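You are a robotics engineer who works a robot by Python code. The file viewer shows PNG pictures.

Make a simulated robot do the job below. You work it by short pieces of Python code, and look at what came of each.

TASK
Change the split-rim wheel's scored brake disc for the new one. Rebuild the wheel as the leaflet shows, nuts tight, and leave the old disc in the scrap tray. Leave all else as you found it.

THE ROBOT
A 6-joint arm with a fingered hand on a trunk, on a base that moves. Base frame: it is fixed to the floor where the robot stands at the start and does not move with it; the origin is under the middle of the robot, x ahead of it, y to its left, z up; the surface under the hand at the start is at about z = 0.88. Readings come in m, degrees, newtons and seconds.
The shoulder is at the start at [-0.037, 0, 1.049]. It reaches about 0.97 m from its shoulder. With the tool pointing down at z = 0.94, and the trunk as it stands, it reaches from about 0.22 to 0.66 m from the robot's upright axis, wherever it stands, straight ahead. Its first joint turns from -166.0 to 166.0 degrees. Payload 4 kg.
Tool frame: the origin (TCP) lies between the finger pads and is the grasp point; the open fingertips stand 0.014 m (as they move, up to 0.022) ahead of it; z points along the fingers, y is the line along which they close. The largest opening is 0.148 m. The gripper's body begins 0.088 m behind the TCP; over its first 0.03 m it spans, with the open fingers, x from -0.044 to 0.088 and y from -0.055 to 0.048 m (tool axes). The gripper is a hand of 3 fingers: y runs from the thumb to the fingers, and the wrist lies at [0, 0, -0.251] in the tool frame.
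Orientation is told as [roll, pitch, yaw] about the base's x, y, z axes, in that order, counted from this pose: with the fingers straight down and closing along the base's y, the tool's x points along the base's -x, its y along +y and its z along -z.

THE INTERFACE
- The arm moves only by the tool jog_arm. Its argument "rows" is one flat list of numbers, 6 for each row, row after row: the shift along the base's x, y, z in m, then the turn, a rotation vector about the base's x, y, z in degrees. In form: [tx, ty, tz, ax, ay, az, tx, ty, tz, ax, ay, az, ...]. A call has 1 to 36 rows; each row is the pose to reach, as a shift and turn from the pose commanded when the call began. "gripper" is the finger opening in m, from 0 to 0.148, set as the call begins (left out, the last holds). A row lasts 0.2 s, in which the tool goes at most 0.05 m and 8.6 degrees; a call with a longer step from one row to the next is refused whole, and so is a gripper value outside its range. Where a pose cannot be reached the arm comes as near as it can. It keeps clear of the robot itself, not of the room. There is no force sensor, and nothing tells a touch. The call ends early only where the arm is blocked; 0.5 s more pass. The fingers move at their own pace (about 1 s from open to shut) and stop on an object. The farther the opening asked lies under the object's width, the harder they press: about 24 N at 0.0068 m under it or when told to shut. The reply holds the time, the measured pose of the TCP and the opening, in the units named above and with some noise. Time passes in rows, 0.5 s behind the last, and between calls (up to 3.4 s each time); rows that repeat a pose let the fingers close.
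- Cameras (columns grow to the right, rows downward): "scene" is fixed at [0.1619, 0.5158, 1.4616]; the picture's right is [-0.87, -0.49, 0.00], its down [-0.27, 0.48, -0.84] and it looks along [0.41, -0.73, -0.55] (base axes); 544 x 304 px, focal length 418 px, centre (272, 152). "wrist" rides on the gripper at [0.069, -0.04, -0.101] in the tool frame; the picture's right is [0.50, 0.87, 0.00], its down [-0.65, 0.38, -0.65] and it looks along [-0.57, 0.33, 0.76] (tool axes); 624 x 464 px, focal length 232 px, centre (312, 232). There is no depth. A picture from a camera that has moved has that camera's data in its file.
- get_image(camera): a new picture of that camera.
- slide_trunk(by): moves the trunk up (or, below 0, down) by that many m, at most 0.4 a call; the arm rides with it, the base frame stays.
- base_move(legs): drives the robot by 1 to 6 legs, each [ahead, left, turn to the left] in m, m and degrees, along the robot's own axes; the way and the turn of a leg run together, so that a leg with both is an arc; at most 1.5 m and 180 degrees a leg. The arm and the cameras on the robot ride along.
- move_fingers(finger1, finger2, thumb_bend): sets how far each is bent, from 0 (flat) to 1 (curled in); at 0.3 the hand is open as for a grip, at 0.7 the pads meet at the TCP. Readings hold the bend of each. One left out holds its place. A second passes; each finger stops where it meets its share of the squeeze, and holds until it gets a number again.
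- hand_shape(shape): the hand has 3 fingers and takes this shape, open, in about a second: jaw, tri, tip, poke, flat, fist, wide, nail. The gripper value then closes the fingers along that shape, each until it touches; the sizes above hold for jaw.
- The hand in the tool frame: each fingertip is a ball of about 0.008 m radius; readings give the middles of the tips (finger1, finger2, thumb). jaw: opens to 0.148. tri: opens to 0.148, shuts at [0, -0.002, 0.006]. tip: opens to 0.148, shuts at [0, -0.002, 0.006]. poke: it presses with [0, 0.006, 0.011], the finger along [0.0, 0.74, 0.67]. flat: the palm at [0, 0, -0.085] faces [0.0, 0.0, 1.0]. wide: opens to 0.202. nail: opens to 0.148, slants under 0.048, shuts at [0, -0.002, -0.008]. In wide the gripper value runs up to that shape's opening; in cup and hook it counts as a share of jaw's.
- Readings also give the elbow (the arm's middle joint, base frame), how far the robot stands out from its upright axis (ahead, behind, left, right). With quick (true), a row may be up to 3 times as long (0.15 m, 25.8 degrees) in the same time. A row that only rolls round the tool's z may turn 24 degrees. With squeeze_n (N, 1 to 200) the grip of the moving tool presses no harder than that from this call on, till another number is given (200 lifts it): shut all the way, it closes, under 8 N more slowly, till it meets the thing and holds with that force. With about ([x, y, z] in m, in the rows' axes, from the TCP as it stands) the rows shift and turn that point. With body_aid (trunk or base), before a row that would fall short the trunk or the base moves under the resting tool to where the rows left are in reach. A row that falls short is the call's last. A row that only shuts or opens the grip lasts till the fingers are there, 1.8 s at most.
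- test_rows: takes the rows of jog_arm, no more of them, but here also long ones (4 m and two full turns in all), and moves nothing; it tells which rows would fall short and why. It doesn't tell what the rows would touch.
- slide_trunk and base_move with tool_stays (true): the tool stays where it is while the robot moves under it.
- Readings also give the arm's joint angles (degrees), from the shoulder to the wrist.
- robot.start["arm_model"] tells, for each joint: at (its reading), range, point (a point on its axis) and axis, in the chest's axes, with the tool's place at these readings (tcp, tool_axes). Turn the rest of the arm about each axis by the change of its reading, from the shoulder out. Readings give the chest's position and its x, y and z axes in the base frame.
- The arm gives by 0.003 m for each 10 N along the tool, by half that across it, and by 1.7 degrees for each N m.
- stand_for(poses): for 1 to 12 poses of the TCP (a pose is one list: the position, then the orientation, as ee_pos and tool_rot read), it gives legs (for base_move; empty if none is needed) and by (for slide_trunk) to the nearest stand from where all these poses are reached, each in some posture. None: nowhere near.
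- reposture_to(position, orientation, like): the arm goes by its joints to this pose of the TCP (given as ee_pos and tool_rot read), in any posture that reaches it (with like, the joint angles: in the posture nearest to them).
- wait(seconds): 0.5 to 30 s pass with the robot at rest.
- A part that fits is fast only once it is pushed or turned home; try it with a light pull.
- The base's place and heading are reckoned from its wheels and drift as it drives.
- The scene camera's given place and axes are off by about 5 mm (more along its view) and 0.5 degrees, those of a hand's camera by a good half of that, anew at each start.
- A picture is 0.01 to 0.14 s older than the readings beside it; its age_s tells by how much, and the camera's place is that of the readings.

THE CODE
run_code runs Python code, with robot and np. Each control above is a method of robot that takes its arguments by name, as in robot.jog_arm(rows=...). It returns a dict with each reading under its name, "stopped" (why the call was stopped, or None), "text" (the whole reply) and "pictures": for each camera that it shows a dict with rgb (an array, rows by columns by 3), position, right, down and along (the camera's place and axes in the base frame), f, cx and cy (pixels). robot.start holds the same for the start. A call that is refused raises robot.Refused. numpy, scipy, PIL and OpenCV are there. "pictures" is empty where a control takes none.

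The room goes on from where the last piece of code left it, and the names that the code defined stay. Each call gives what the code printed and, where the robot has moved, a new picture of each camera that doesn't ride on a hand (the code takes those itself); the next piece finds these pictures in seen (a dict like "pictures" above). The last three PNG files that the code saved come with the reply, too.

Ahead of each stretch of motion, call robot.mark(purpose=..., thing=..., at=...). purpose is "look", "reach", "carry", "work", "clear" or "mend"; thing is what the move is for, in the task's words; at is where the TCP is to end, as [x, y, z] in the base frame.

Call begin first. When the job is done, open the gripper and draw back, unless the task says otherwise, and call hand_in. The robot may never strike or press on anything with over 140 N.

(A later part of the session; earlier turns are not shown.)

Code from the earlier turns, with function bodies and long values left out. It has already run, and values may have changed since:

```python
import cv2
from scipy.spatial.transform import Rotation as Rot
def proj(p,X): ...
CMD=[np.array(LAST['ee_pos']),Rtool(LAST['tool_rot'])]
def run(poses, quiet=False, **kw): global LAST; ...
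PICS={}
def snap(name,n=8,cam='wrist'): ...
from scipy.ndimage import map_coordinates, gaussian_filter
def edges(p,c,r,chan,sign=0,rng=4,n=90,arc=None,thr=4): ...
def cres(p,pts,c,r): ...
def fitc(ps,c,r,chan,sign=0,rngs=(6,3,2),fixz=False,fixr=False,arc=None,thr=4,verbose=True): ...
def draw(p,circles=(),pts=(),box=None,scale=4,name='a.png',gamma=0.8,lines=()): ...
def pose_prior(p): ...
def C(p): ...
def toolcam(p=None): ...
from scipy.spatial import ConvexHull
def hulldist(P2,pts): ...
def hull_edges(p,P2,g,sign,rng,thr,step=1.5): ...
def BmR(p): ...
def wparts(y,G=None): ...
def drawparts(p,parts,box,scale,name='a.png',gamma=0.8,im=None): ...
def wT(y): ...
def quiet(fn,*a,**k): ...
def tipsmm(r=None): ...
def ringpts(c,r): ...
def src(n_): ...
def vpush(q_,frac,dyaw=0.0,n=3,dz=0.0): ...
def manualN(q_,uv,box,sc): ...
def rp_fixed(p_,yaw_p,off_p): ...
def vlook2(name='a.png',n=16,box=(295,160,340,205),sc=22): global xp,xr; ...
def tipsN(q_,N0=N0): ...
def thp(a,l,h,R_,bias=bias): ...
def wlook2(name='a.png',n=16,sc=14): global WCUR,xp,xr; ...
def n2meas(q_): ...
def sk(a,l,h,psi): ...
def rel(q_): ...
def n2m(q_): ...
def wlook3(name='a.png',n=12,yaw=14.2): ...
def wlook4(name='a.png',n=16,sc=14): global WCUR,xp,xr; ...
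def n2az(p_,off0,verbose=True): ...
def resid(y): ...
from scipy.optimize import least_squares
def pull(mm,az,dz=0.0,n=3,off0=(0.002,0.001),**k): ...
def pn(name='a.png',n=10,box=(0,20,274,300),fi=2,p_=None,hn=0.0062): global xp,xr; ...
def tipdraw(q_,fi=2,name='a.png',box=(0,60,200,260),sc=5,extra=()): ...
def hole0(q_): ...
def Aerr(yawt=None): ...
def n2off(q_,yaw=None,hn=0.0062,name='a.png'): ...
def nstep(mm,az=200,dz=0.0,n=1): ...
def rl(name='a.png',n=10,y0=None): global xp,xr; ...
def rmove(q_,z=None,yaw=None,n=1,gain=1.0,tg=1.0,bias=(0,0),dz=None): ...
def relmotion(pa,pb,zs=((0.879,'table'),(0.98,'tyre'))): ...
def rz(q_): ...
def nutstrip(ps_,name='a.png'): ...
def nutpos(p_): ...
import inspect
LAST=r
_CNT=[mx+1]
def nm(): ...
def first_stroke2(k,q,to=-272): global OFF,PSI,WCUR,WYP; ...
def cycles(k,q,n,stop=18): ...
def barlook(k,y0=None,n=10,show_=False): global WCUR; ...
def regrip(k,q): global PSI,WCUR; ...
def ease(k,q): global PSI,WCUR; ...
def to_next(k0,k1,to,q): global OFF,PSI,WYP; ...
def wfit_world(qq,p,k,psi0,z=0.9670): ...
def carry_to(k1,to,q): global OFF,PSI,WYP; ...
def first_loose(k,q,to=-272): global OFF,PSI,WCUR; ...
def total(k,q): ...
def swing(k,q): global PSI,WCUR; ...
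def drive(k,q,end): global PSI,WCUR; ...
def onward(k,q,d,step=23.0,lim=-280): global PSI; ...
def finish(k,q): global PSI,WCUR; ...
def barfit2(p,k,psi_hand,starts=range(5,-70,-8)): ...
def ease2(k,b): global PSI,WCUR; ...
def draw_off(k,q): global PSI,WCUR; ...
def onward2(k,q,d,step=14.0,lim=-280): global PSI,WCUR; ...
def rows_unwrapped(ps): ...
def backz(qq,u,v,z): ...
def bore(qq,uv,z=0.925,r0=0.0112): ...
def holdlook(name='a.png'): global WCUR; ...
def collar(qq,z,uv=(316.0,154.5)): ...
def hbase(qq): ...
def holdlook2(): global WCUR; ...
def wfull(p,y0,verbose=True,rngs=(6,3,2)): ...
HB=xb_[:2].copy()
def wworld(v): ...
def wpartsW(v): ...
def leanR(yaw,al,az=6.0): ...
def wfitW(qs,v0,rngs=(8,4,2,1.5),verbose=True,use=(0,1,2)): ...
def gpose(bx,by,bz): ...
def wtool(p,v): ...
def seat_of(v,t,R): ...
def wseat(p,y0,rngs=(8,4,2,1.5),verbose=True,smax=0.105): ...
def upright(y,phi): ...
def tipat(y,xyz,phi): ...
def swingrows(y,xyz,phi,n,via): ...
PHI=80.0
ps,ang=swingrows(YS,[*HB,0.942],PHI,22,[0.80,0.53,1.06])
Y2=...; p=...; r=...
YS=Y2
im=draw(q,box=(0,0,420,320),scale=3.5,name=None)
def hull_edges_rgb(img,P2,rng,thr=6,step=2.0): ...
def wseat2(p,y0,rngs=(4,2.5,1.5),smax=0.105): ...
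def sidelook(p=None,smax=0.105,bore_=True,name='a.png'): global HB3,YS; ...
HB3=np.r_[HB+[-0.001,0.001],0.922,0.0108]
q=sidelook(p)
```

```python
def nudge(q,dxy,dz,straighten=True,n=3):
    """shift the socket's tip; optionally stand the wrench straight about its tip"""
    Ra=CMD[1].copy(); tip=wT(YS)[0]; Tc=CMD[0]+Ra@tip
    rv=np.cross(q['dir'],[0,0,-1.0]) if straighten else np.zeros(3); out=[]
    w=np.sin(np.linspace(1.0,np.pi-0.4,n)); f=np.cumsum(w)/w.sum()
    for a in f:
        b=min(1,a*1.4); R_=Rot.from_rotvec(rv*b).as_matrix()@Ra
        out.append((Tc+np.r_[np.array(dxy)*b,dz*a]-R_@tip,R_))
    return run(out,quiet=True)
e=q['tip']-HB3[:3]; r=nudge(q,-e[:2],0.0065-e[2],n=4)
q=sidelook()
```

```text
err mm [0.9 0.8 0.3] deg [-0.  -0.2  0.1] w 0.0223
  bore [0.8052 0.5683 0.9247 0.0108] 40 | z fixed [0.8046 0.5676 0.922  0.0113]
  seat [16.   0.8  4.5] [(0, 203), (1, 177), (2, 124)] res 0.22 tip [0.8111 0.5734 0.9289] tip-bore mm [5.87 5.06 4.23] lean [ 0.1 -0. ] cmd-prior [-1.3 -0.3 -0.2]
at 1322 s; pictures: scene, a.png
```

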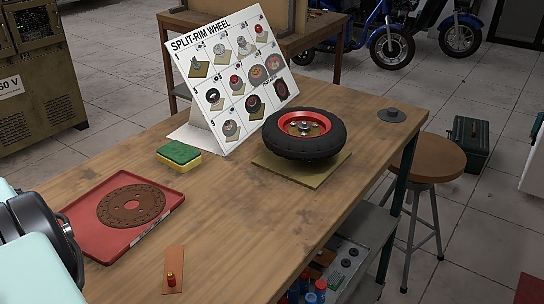

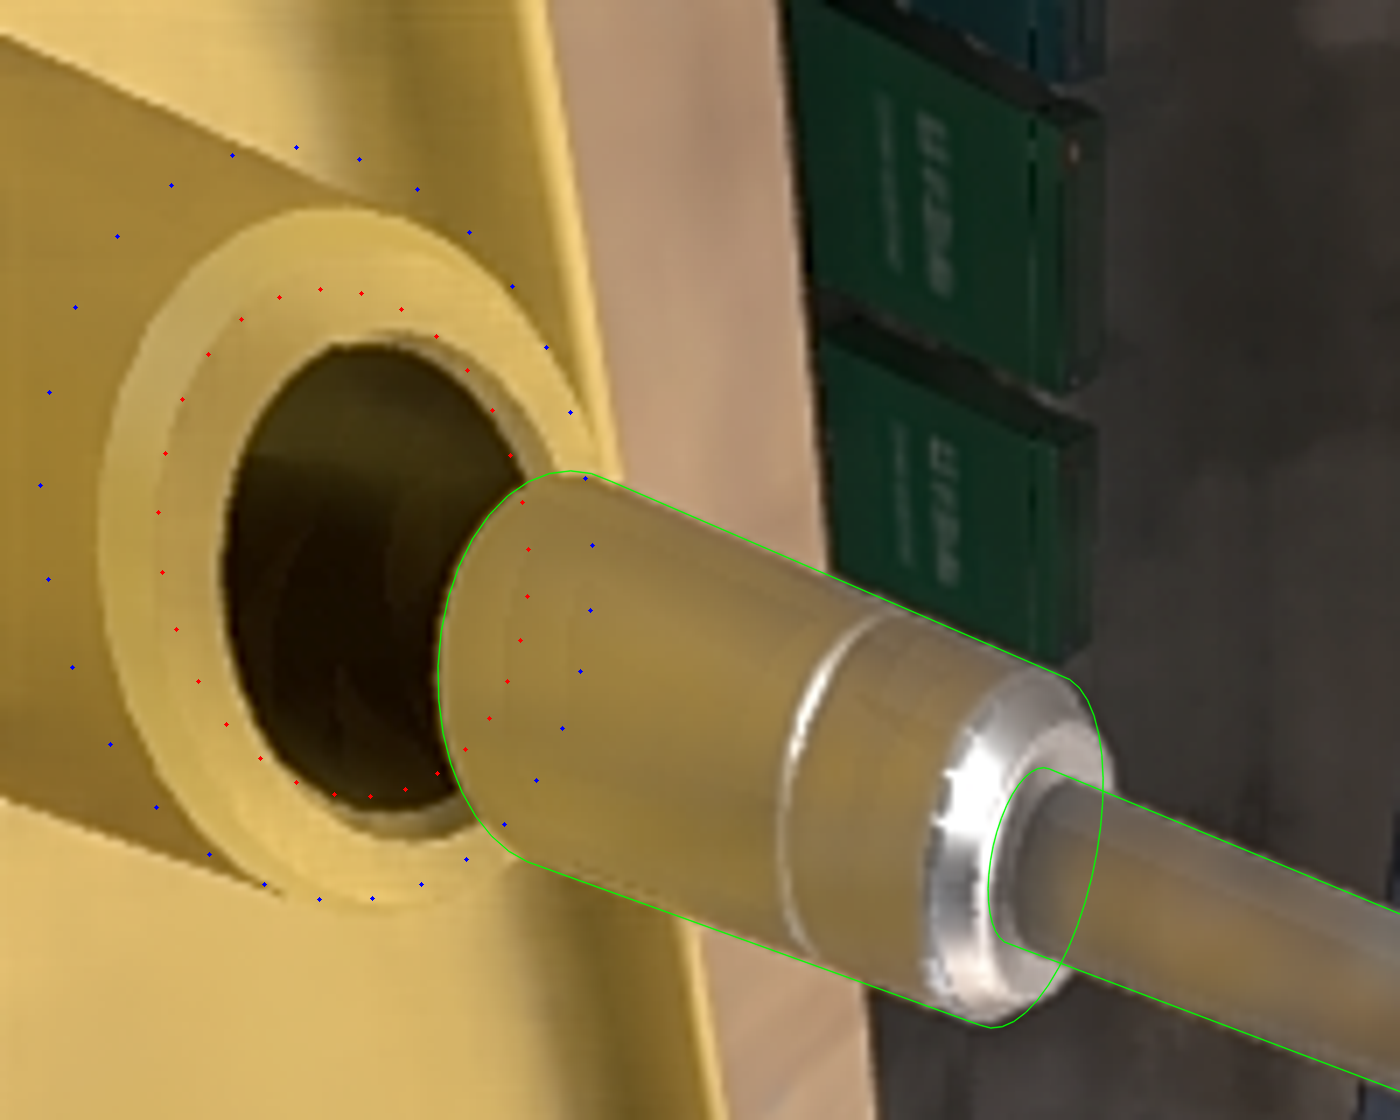

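```python
def holderfit(q,x0,free=(0,1,2,3,4),verbose=True,hide=None):
    """x: centre x,y, rim z, outer radius, chamfer, bore radius (mm)"""
    x=np.array(x0,float); img=gaussian_filter(q['rgb'].astype(float),(0.5,0.5,0))
    a0=np.degrees(np.arctan2(q['position'][1]-x[1]*1e-3,q['position'][0]-x[0]*1e-3))
    C3=lambda x,dz:np.r_[x[:2],x[2]-dz]*1e-3
    feats=[(lambda x:(C3(x,0),(x[5]+x[4])*1e-3),(a0-40,a0+40),1,15),(lambda x:(C3(x,x[4]),x[5]*1e-3),(a0+85,a0+275),1,15),(lambda x:(C3(x,x[4]),x[3]*1e-3),(a0-65,a0+65),-1,6)]
    body=lambda x:np.vstack([np.array(ringpts(C3(x,2),x[3]*1e-3)),np.array(ringpts(C3(x,39),x[3]*1e-3))])
    TH_=np.linspace(0,2*np.pi,120,endpoint=False)
    body=lambda x:np.vstack([C3(x,d_)+x[3]*1e-3*np.c_[np.cos(TH_),np.sin(TH_),0*TH_] for d_ in (2,39)])
    for rng in (5,3,2,1.5):
        E=[]
        for f_,arc,sg,thr in feats:
            c_,r_=f_(x); e=edges(q,c_,r_,(0.5,0.5,0),sg,rng,n=60,arc=arc,thr=thr).reshape(-1,2)
            if hide is not None and len(e):
                from matplotlib.path import Path as MP_
            E.append(e)
        if hide is not None:
            hull=cv2.convexHull(hide.astype(np.float32)); E=[e[np.array([cv2.pointPolygonTest(hull,(float(u),float(v)),True)<-2 for u,v in e],bool)] if len(e) else e for e in E]
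        eb=hull_edges_rgb(img,proj(q,body(x)),rng,thr=5,step=1.2); a,b=proj(q,np.array([C3(x,4),C3(x,36)])); s=((eb-a)@(b-a))/((b-a)@(b-a)); eb=eb[(s>0)&(s<1)]
        def fn(v):
            xx=x.copy(); xx[list(free)]=v
            return np.concatenate([cres(q,e,*f_(xx)) for (f_,_,_,_),e in zip(feats,E) if len(e)]+([hulldist(proj(q,body(xx)),eb)] if len(eb) else []))
        s=least_squares(fn,x[list(free)],loss='cauchy',f_scale=0.35); x[list(free)]=s.x
    if verbose: print('  holder',np.round(x,2),[len(e) for e in E],len(eb),'res %.2f'%np.median(np.abs(s.fun)))
    return x
try:
    import matplotlib
except Exception:
    import sys,types
    src_=inspect.getsource(holderfit).replace("                from matplotlib.path import Path as MP_","                pass"); exec(src_)
pS=PICS['w%d'%_CNT[0]]; hide=proj(toolcam(pS),wparts(YS)[2])
xh=holderfit(q,[810.1,571.8,922,15.9,1.3,10.8],hide=hide)
xh2=holderfit(q,np.r_[xh[:2],922,xh[3:]],free=(0,1,3,4,5),hide=hide)
print('tip',q['tip']*1000, 'tip-holder',q['tip']*1000-xh[:3],q['tip']*1000-xh2[:3])
def drawholder(q,x,name='a.png'):
    box=(0,0,160,150); im=draw(q,box=box,scale=8,name=None)
    for r_,dz,col in ((x[5],x[4],(255,0,0)),(x[5]+x[4],0,(0,255,255)),(x[3],x[4],(0,0,255))):
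        for u in proj(q,np.array(ringpts(np.r_[x[:2],x[2]-dz]*1e-3,r_*1e-3)))*8: cv2.circle(im,tuple(np.round(u).astype(int)),2,col,-1)
    drawparts(toolcam(q),wparts(YS),box,8,im=im,name=name)
drawholder(q,xh)
```

```text
holder [810.15 573.27 922.98  16.13   1.1   10.8 ] [60, 26, 60] 80 res 0.10
  holder [811.17 574.61 922.    16.37   1.09  10.96] [60, 26, 60] 80 res 0.11
tip [811.09634973 573.36552535 928.92844468] tip-holder [0.94992796 0.09072913 5.95130199] [-0.06871037 -1.23948526  6.92844468]
at 1322 s; pictures: a.png
```

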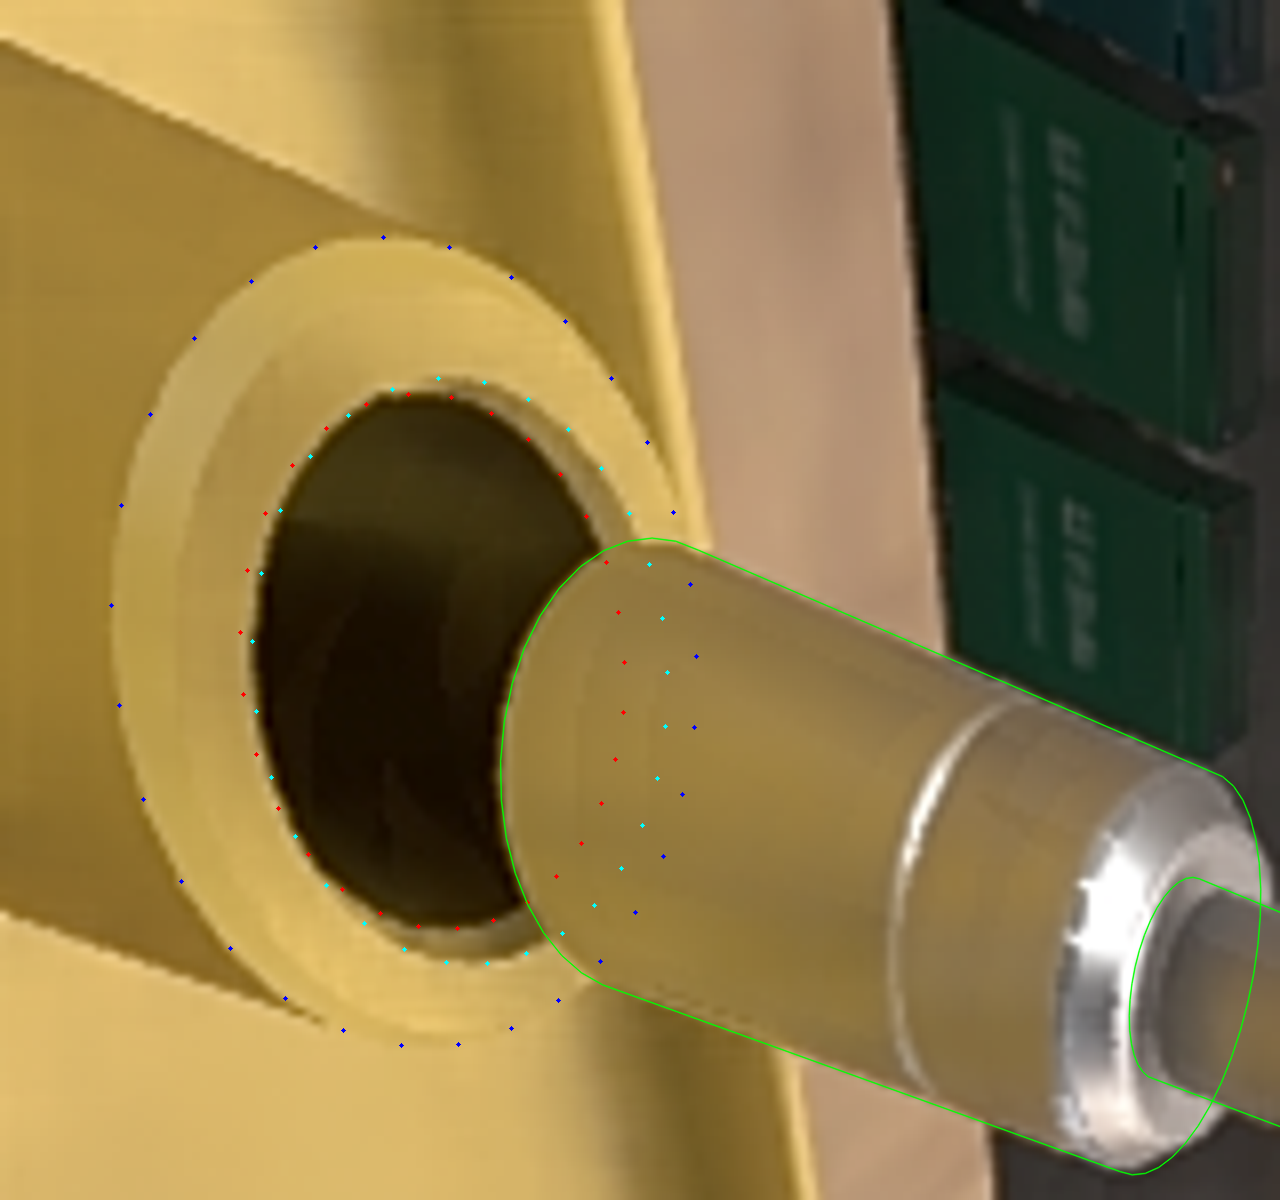

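```python
xh=(xh+xh2)/2
def sidelook2(smax=0.105,name='a.png'):
    global xh
    p=snap(nm(),12); q=quiet(sidelook,p,smax=smax,bore_=False,name=None); hide=proj(toolcam(p),wparts(YS)[2])
    xh=holderfit(q,xh,free=(0,1,2),hide=hide); e=q['tip']*1000-xh[:3]
    v=xh[:2]-np.array(q['position'])[:2]*1000; v/=np.linalg.norm(v); l=np.array([v[1],-v[0]])
    print('  seat',np.round(YS[:3],1),'tip-holder',np.round(e,2),'lateral %.2f depth %.2f'%(e[:2]@l,e[:2]@v),'lean',np.round(np.degrees(q['dir'][:2]),1),'cmd-prior',np.round((CMD[0]-q['tcp'])*1000,1))
    q['e']=e*1e-3; drawholder(q,xh,name); return q
r=nudge(q,[-0.00044,0.00058],-0.0045,straighten=False,n=2)
q=sidelook2()
```

```text
err mm [ 1.5  0.3 -0.6] deg [-0.  -0.2  0.1] w 0.0223
  holder [810.49 573.24 922.28  16.25   1.09  10.88] [60, 12, 60] 110 res 0.10
  seat [16.   0.8  4.6] tip-holder [-0.17  0.36  1.49] lateral -0.36 depth 0.18 lean [ 0.  -0.2] cmd-prior [-1.1 -0.1  0.5]
at 1323 s; pictures: scene, a.png
```

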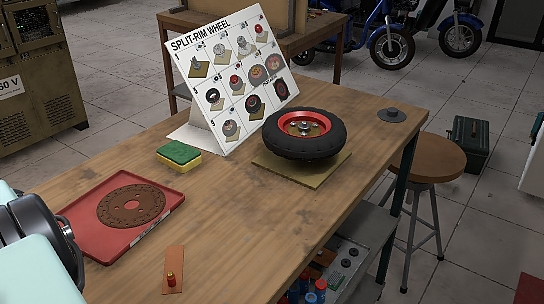

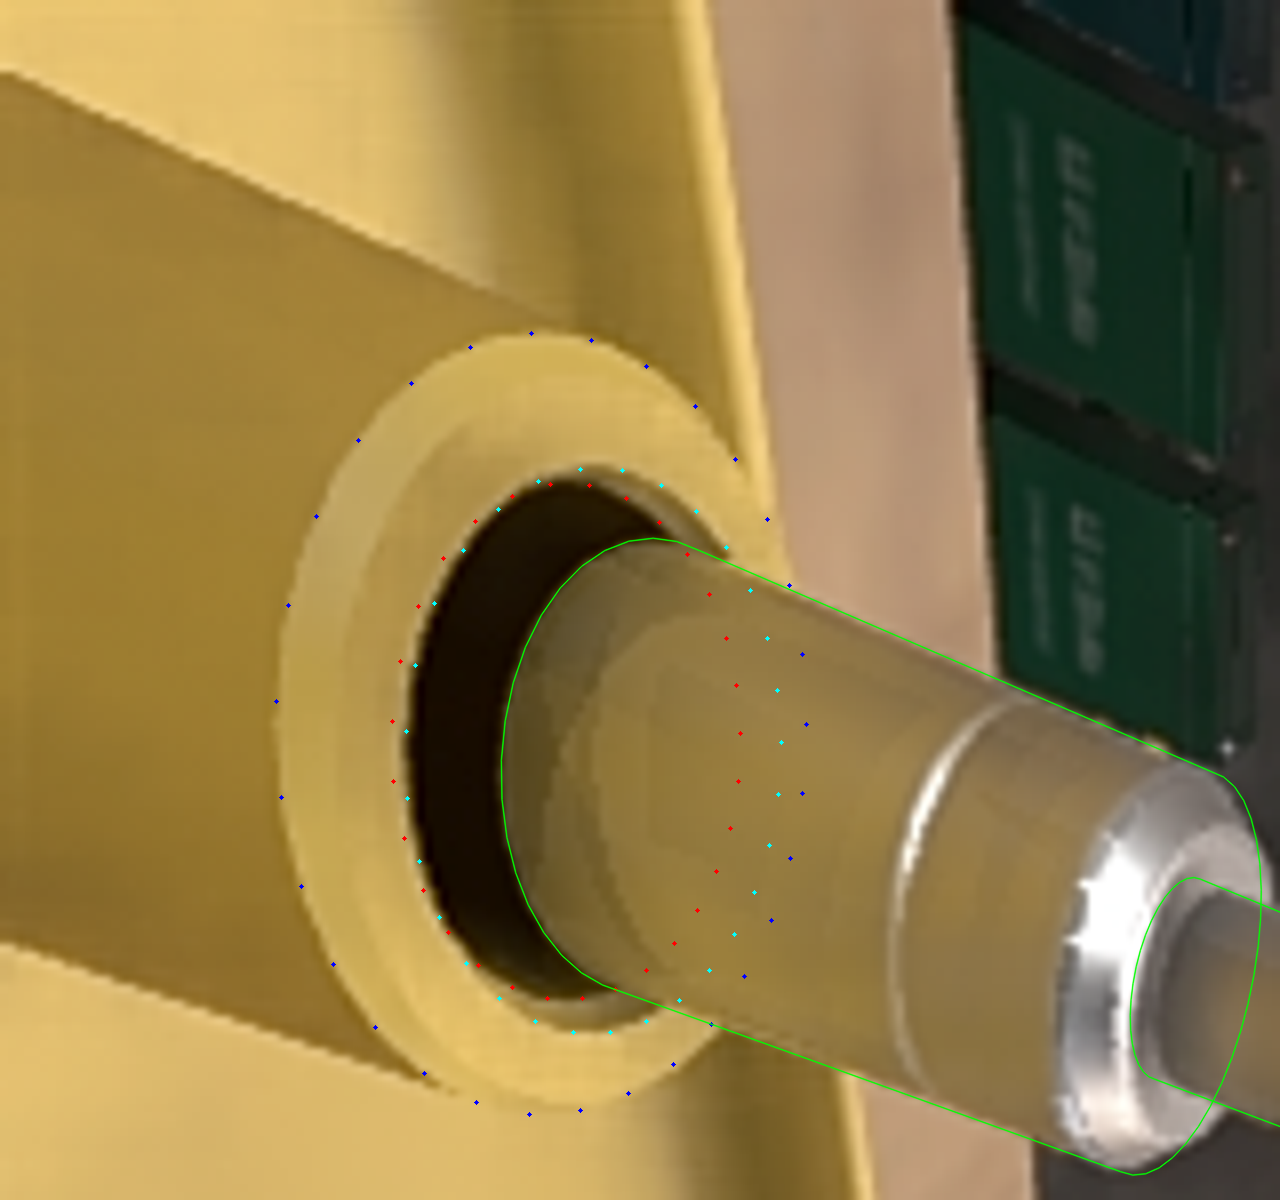

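```python
r=nudge(q,[0.0001,-0.0002],-0.0045,straighten=False,n=2)
q=sidelook2(smax=0.101); print(tipsmm())
```

```text
err mm [0.1 0.3 2.3] deg [ 0.1 -0.   0.1] w 0.0239
  holder [809.97 573.82 922.61  16.25   1.09  10.88] [60, 13, 60] 120 res 0.11
  seat [16.   2.2  4.6] tip-holder [0.1  0.88 1.29] lateral -0.46 depth 0.75 lean [0.3 0.4] cmd-prior [-0.1 -0.4 -2.7]
[[25.5, 16.3, 6.2], [-19.9, 20.1, 7.6], [-0.2, -13.2, 4.9]]
at 1324 s; pictures: scene, a.png
```

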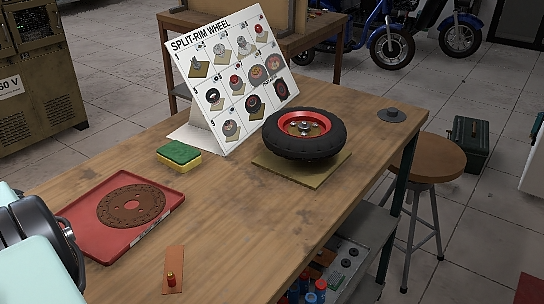

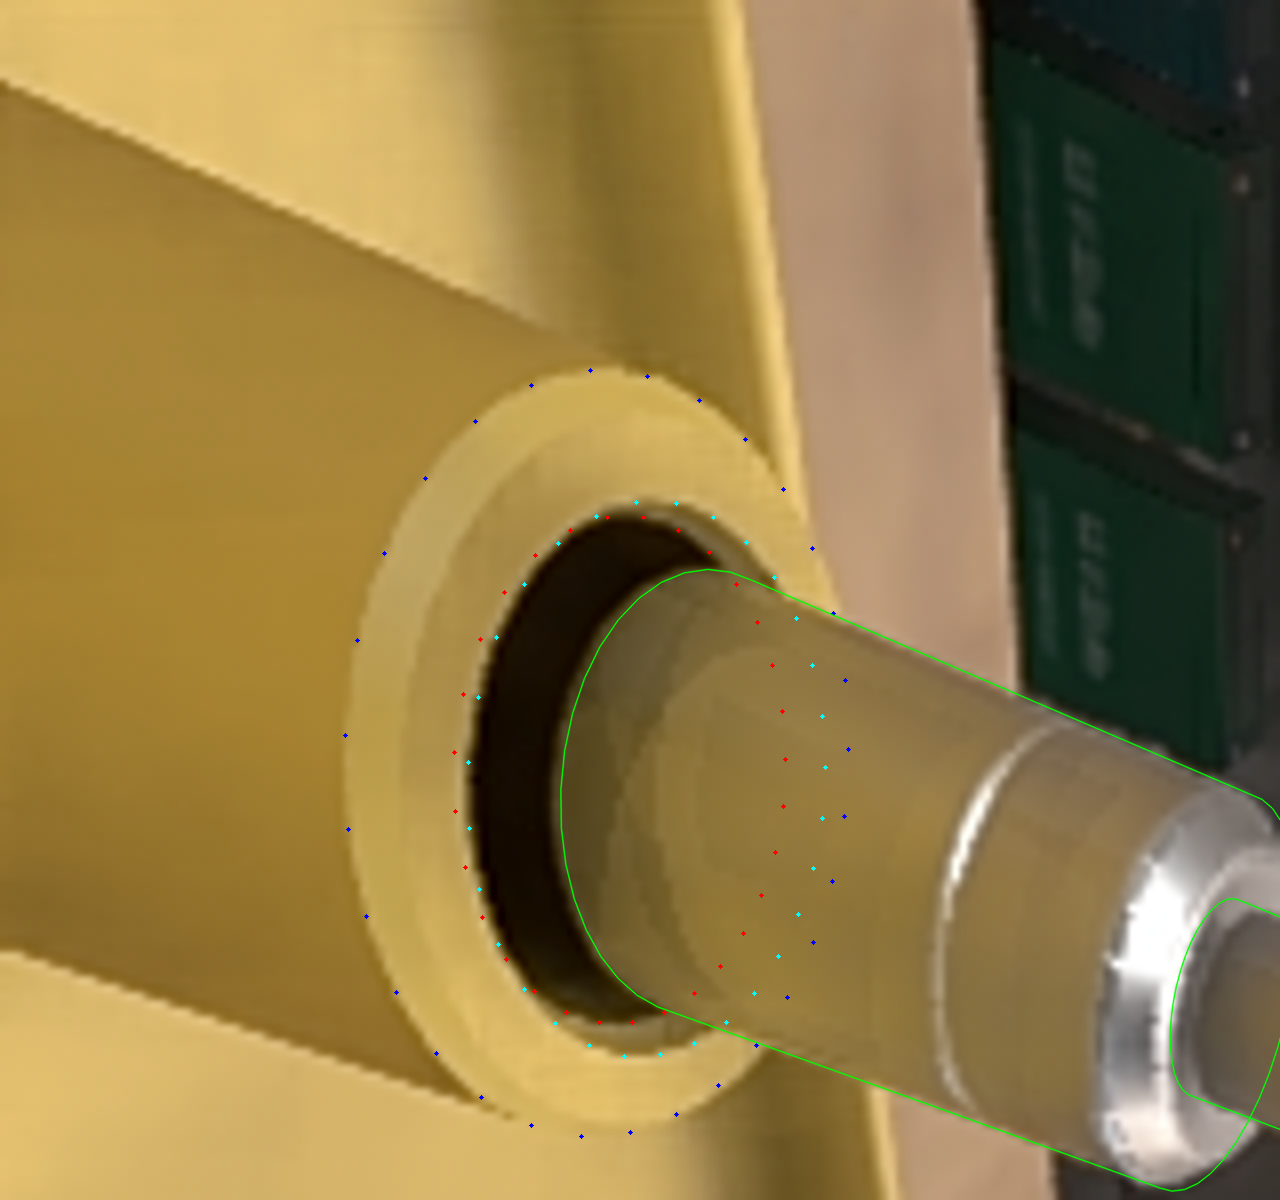

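```python
cam=np.array(q['position'])*1000; sc_=16.0/xh[3]; xh=np.r_[cam+(xh[:3]-cam)*sc_,xh[3:]*sc_]
pS=PICS['w%d'%_CNT[0]]; YS=wseat2(pS,YS)[0]; q=quiet(sidelook,pS,bore_=False,name=None); e=q['tip']*1000-xh[:3]; print('rescaled',np.round(xh,2),'tip-holder',np.round(e,2))
c=CMD[0].copy(); R=CMD[1].copy(); d=np.r_[-e[:2]*1e-3,0]+np.array([-0.0003,0.0,0])
r=run([(c+[0,0,0.0035],R),(c+0.5*d+[0,0,0.0055],R),(c+d+[0,0,0.0055],R)],quiet=True)
q=sidelook2()
```

```text
rescaled [808.87 572.42 923.53  16.     1.08  10.71] tip-holder [1.02 2.04 0.27]
   err mm [ 0.4  0.5 -0.1] deg [-0.1  0.1  0.1] w 0.0262
  holder [809.03 572.23 923.07  16.     1.08  10.71] [13, 16, 23] 109 res 0.10
  seat [19.6 -3.6 -9.8] tip-holder [-3.03  2.43 -1.92] lateral -3.89 depth 0.07 lean [1.7 8.8] cmd-prior [-1.1 -0.   0.3]
at 1325 s; pictures: scene, a.png
```

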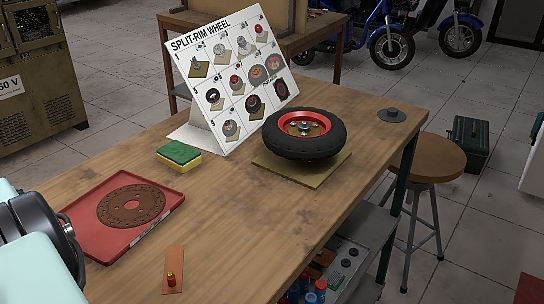

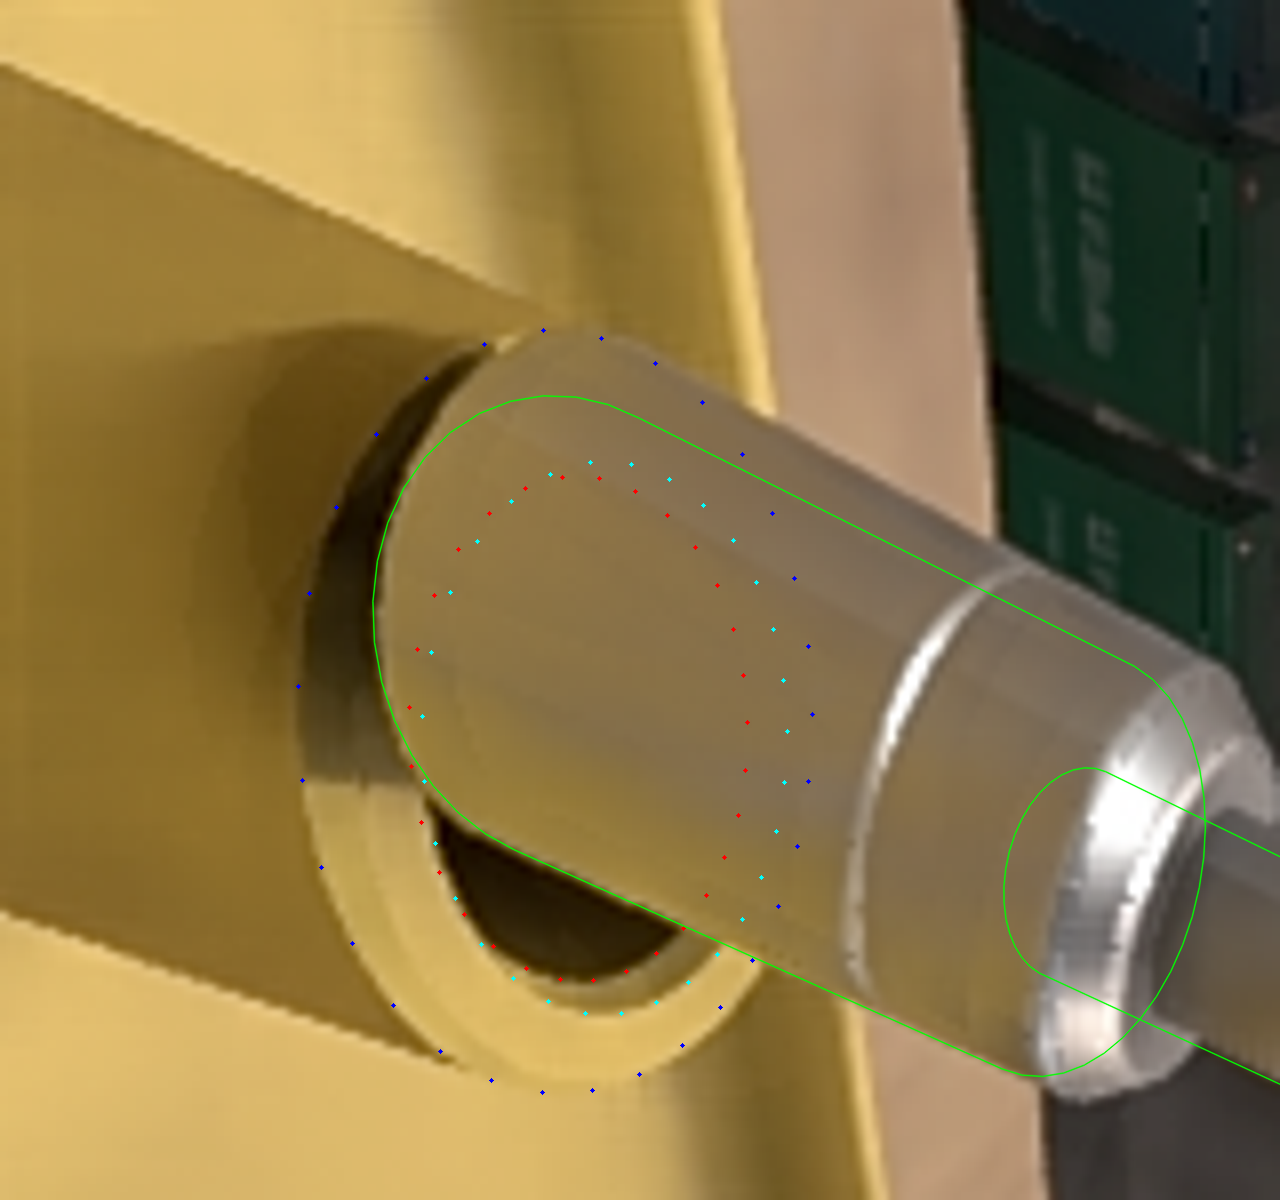

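```python
p=snap(nm(),12); print(tipsmm(),LAST['bend'])
Y0=Y2.copy(); best=[]
for rx in (-14,-7,0,7):
    for rz in (-4,3):
        for dz in (0,-4):
            y0=np.r_[Y0[:2],Y0[2]+dz,(Rot.from_rotvec([rx,0,rz],degrees=True)*Rot.from_rotvec(Y0[3:],degrees=True)).as_rotvec(degrees=True)]
            try:
                y,ns,res=wseat2(p,y0,rngs=(14,8,4,2,1.5)); best.append((sum(n for _,n in ns)/(0.3+res),y,ns,res))
            except Exception as e: pass
best.sort(key=lambda b:-b[0])
for b in best[:4]: print(np.round(b[1][:3],1),np.round(wT(b[1])[1][:,2],3),b[2],round(b[3],2))
YS=best[0][1]; drawparts(toolcam(p),wparts(YS),(0,0,460,330),3.3,name='a.png')
Rm_=wT(YS)[1]; print('tips in the wrench frame',np.round([(Rm_.T@(np.array(t_)-YS[:3]*1e-3))*1000 for t_ in LAST['fingertips']],1))
```

```text
[[25.0, 19.4, 6.0], [-21.9, 15.3, 6.9], [-0.1, -11.0, 4.1]] [0.57, 0.59, 0.66]
[13.4  3.9  0. ] [ 0.07  -0.989 -0.132] [(0, 187), (1, 195), (2, 151)] 0.29
[14.7 -0.1 -2.3] [ 0.053 -0.993 -0.101] [(0, 51), (1, 204), (2, 121)] 0.22
[14.7 -0.1 -2.3] [ 0.053 -0.993 -0.101] [(0, 51), (1, 204), (2, 122)] 0.22
[ 22.3  -6.8 -18.7] [-0.069 -0.983  0.168] [(0, 127), (1, 198), (2, 64)] 0.25
tips in the wrench frame [[-12.1  -5.3 -15.3]
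 [ 34.8  -1.4 -14.7]
 [ 15.1  -4.3  13.2]]
at 1325 s; pictures: a.png
```

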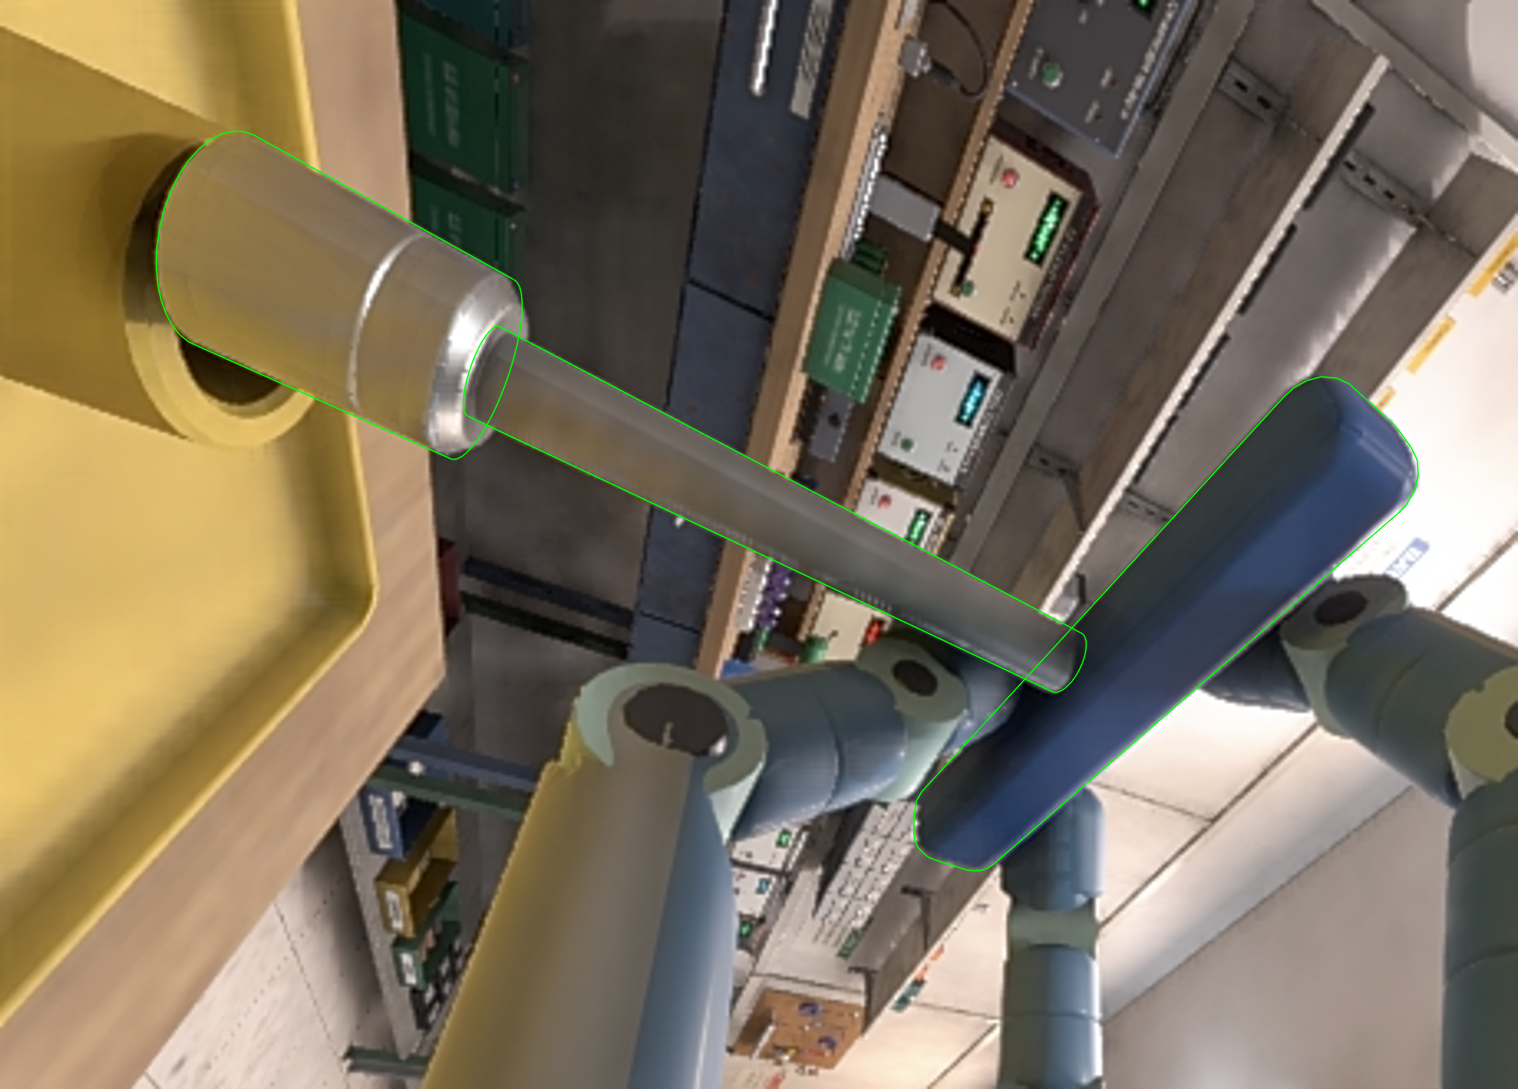

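```python
q=quiet(sidelook,p,bore_=False,name=None); xh_=holderfit(q,xh,free=(0,1,2),hide=proj(toolcam(p),wparts(YS)[2]))
e=q['tip']-xh_[:3]*1e-3; print('tip-holder',np.round(e*1000,1),'lean',np.round(np.degrees(q['dir'][:2]),1),np.round(YS[:3],1))
Ra=CMD[1].copy(); tip=wT(YS)[0]; Tc=CMD[0]+Ra@tip; rv=np.cross(q['dir'],[0,0,-1.0]); ps=[]
for a,zz in ((0.05,0.5),(0.25,1.0),(0.55,1.0),(0.8,1.0),(0.95,1.0),(1.0,1.0)):
    R_=Rot.from_rotvec(rv*a).as_matrix()@Ra; ps.append((Tc+np.r_[-e[:2]*a,(0.004-e[2])*zz]-R_@tip,R_))
tr=robot.test_rows(rows=rows_unwrapped(ps))['text'].split('\n')[0]; print(tr,np.round(ps[-1][0]-0.251*ps[-1][1][:,2],3))
if 'would fall short' not in tr:
    r=run(ps,quiet=True); q=sidelook2(); print(tipsmm())
    drawparts(toolcam(q),wparts(YS),(0,0,460,330),3,name='b.png')
```

```text
holder [809.05 572.25 923.06  16.     1.08  10.71] [9, 16, 21] 110 res 0.10
tip-holder [-13.3  -9.7   5.7] lean [-8.4 -2.1] [13.4  3.9  0. ]
every row is in reach [0.781 0.325 0.996]
   err mm [-0.6  0.8  0.7] deg [0.1 0.1 0.1] w 0.0238
  holder [808.47 572.47 923.73  16.     1.08  10.71] [60, 27, 49] 16 res 0.13
  seat [15.1  5.4 -5.5] tip-holder [-1.36  1.25  5.3 ] lateral -1.84 depth 0.14 lean [1.4 4. ] cmd-prior [ 0.8  0.5 -0.7]
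[[28.2, 14.2, 6.5], [-20.2, 15.8, 6.3], [-0.8, -10.5, 4.3]]
at 1326 s; pictures: scene, a.png, b.png
```

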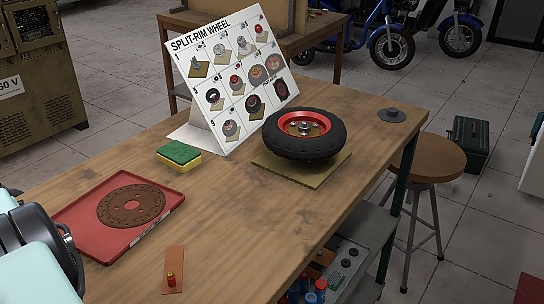

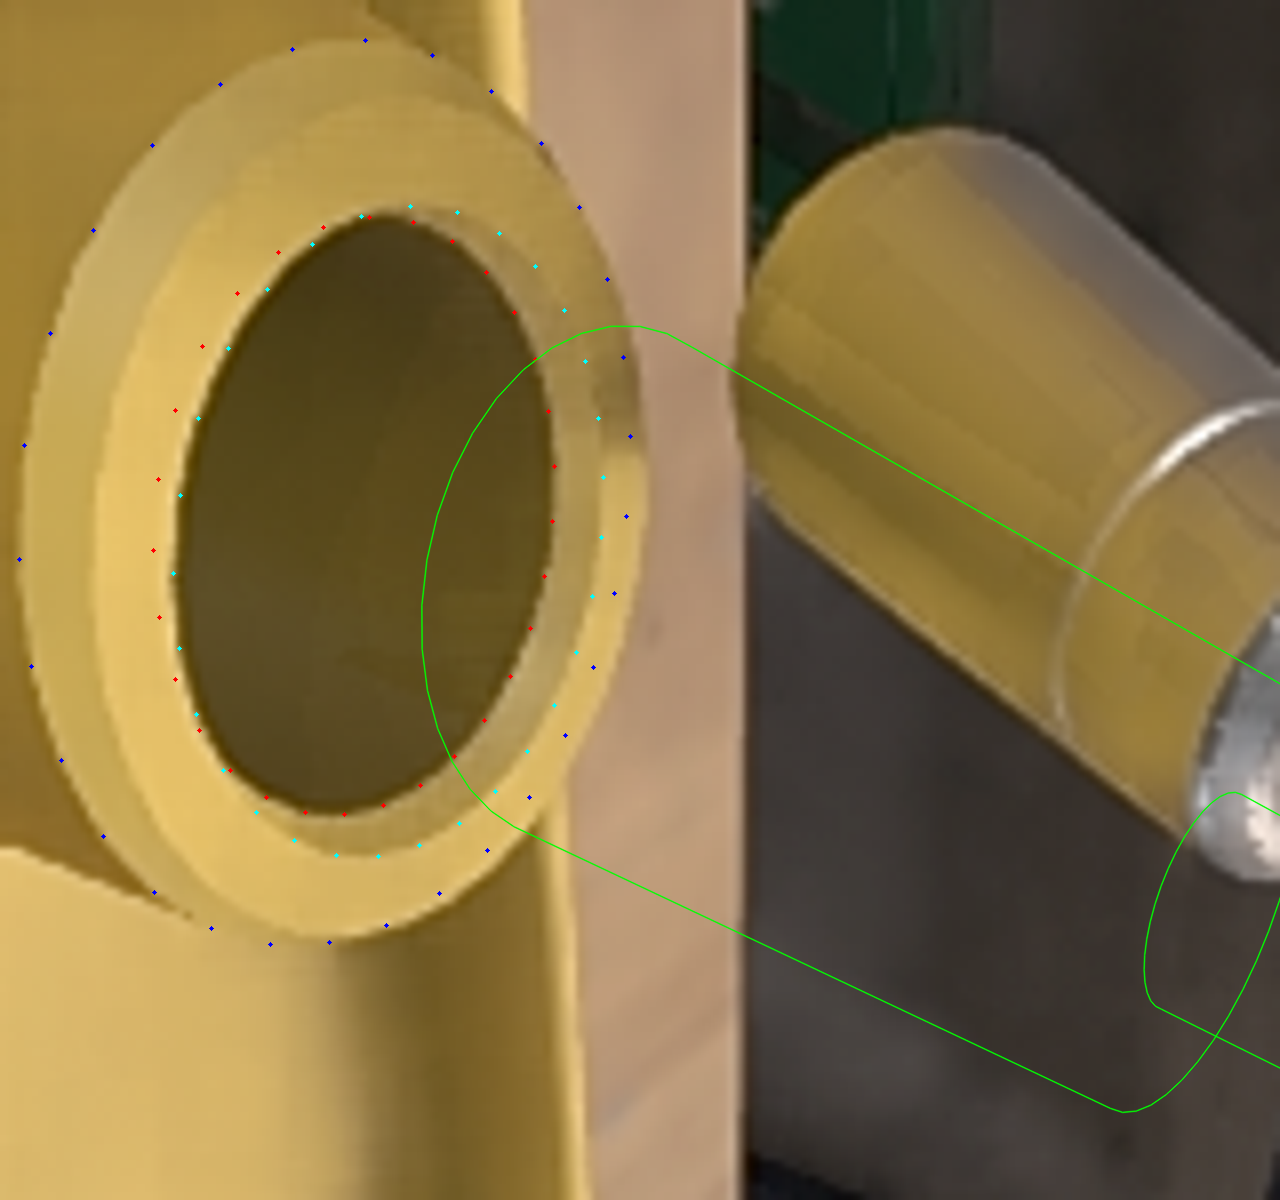

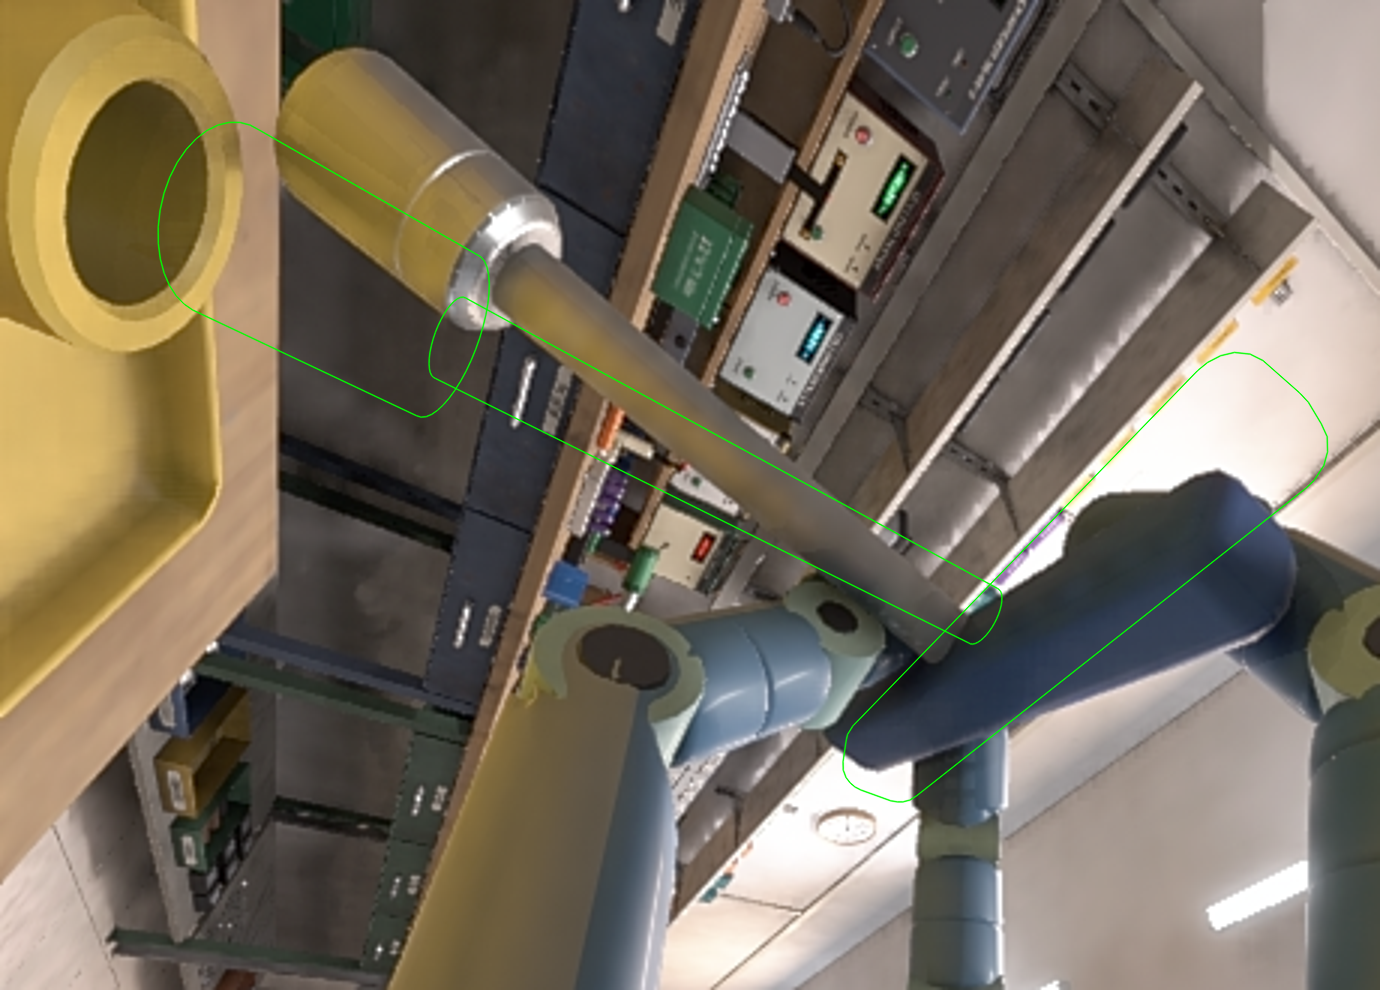

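```python
p=snap(nm(),12); tc_=toolcam(p); print(tipsmm(),LAST['bend'])
# hand-picked points (picture b at scale 3): socket tip centre, collar centre, shaft root, the bar's two ends
pts={'tip':((330,112),[0,0,0.105]),'col':((510,268),[0,0,0.0845]),'root':((930,640),[0,0,0.009]),'e1':((1235,555),[-0.047,0,0]),'e2':((868,728),[0.047,0,0])}
def f_(y):
    c_=y[:3]*1e-3; Rm_=Rot.from_rotvec(y[3:],degrees=True).as_matrix()
    return np.concatenate([proj(tc_,(c_+Rm_@np.array(P))[None])[0]-np.array(u)/3 for u,P in pts.values()])
print(np.round(wT(Y2)[1],2))
s=least_squares(f_,YS); print(np.round(s.x,1),np.round(s.fun,1))
y,ns,res=wseat2(p,s.x,rngs=(8,4,2.5,1.5)); YS=y; Rm_=wT(YS)[1]
print(np.round(y[:3],1),np.round(Rm_,2),ns,res)
print('tips in the wrench frame',np.round([(Rm_.T@(np.array(t_)-YS[:3]*1e-3))*1000 for t_ in LAST['fingertips']],1))
t,R=pose_prior(p); print('bar',t+R@YS[:3]*1e-3,'tip',t+R@wT(YS)[0],'dir',(R@Rm_)[:,2],'bar dir',(R@Rm_)[:,0],'holder',xh[:3],'hand',t,np.round(R,2))
drawparts(tc_,wparts(YS),(0,0,460,330),3.3,name='a.png');
```

```text
[[28.2, 14.2, 6.5], [-20.2, 15.8, 6.3], [-0.8, -10.5, 4.3]] [0.57, 0.6, 0.67]
[[-1.   -0.01 -0.07]
 [ 0.07  0.07 -1.  ]
 [ 0.01 -1.   -0.07]]
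[   9.1    1.1  -10.9   37.  -101.8  126.8] [ 2.2  2.7 -3.7 -3.1  3.8 -1.1  0.2  1.  -3.2 -0.3]
[ 8.   3.1 -8.3] [[-0.89 -0.41  0.2 ]
 [-0.12 -0.21 -0.97]
 [ 0.44 -0.89  0.14]] [(0, 84), (1, 176), (2, 132)] 0.2260596321403483
tips in the wrench frame [[-12.9 -23.7  -4.8]
 [ 30.   -4.2 -16. ]
 [ 15.   -4.8  13.1]]
bar [0.81123245 0.56277068 1.03152295] tip [0.80205332 0.59270823 0.93130076] dir [-0.08742028  0.28511947 -0.95449703] bar dir [ 0.9567768   0.29082224 -0.00075706] holder [808.46502954 572.46717532 923.73064136] hand [0.82068618 0.5699298  1.03016616] [[-0.98 -0.09  0.16]
 [ 0.17 -0.12  0.98]
 [-0.07  0.99  0.14]]
at 1326 s; pictures: a.png
```

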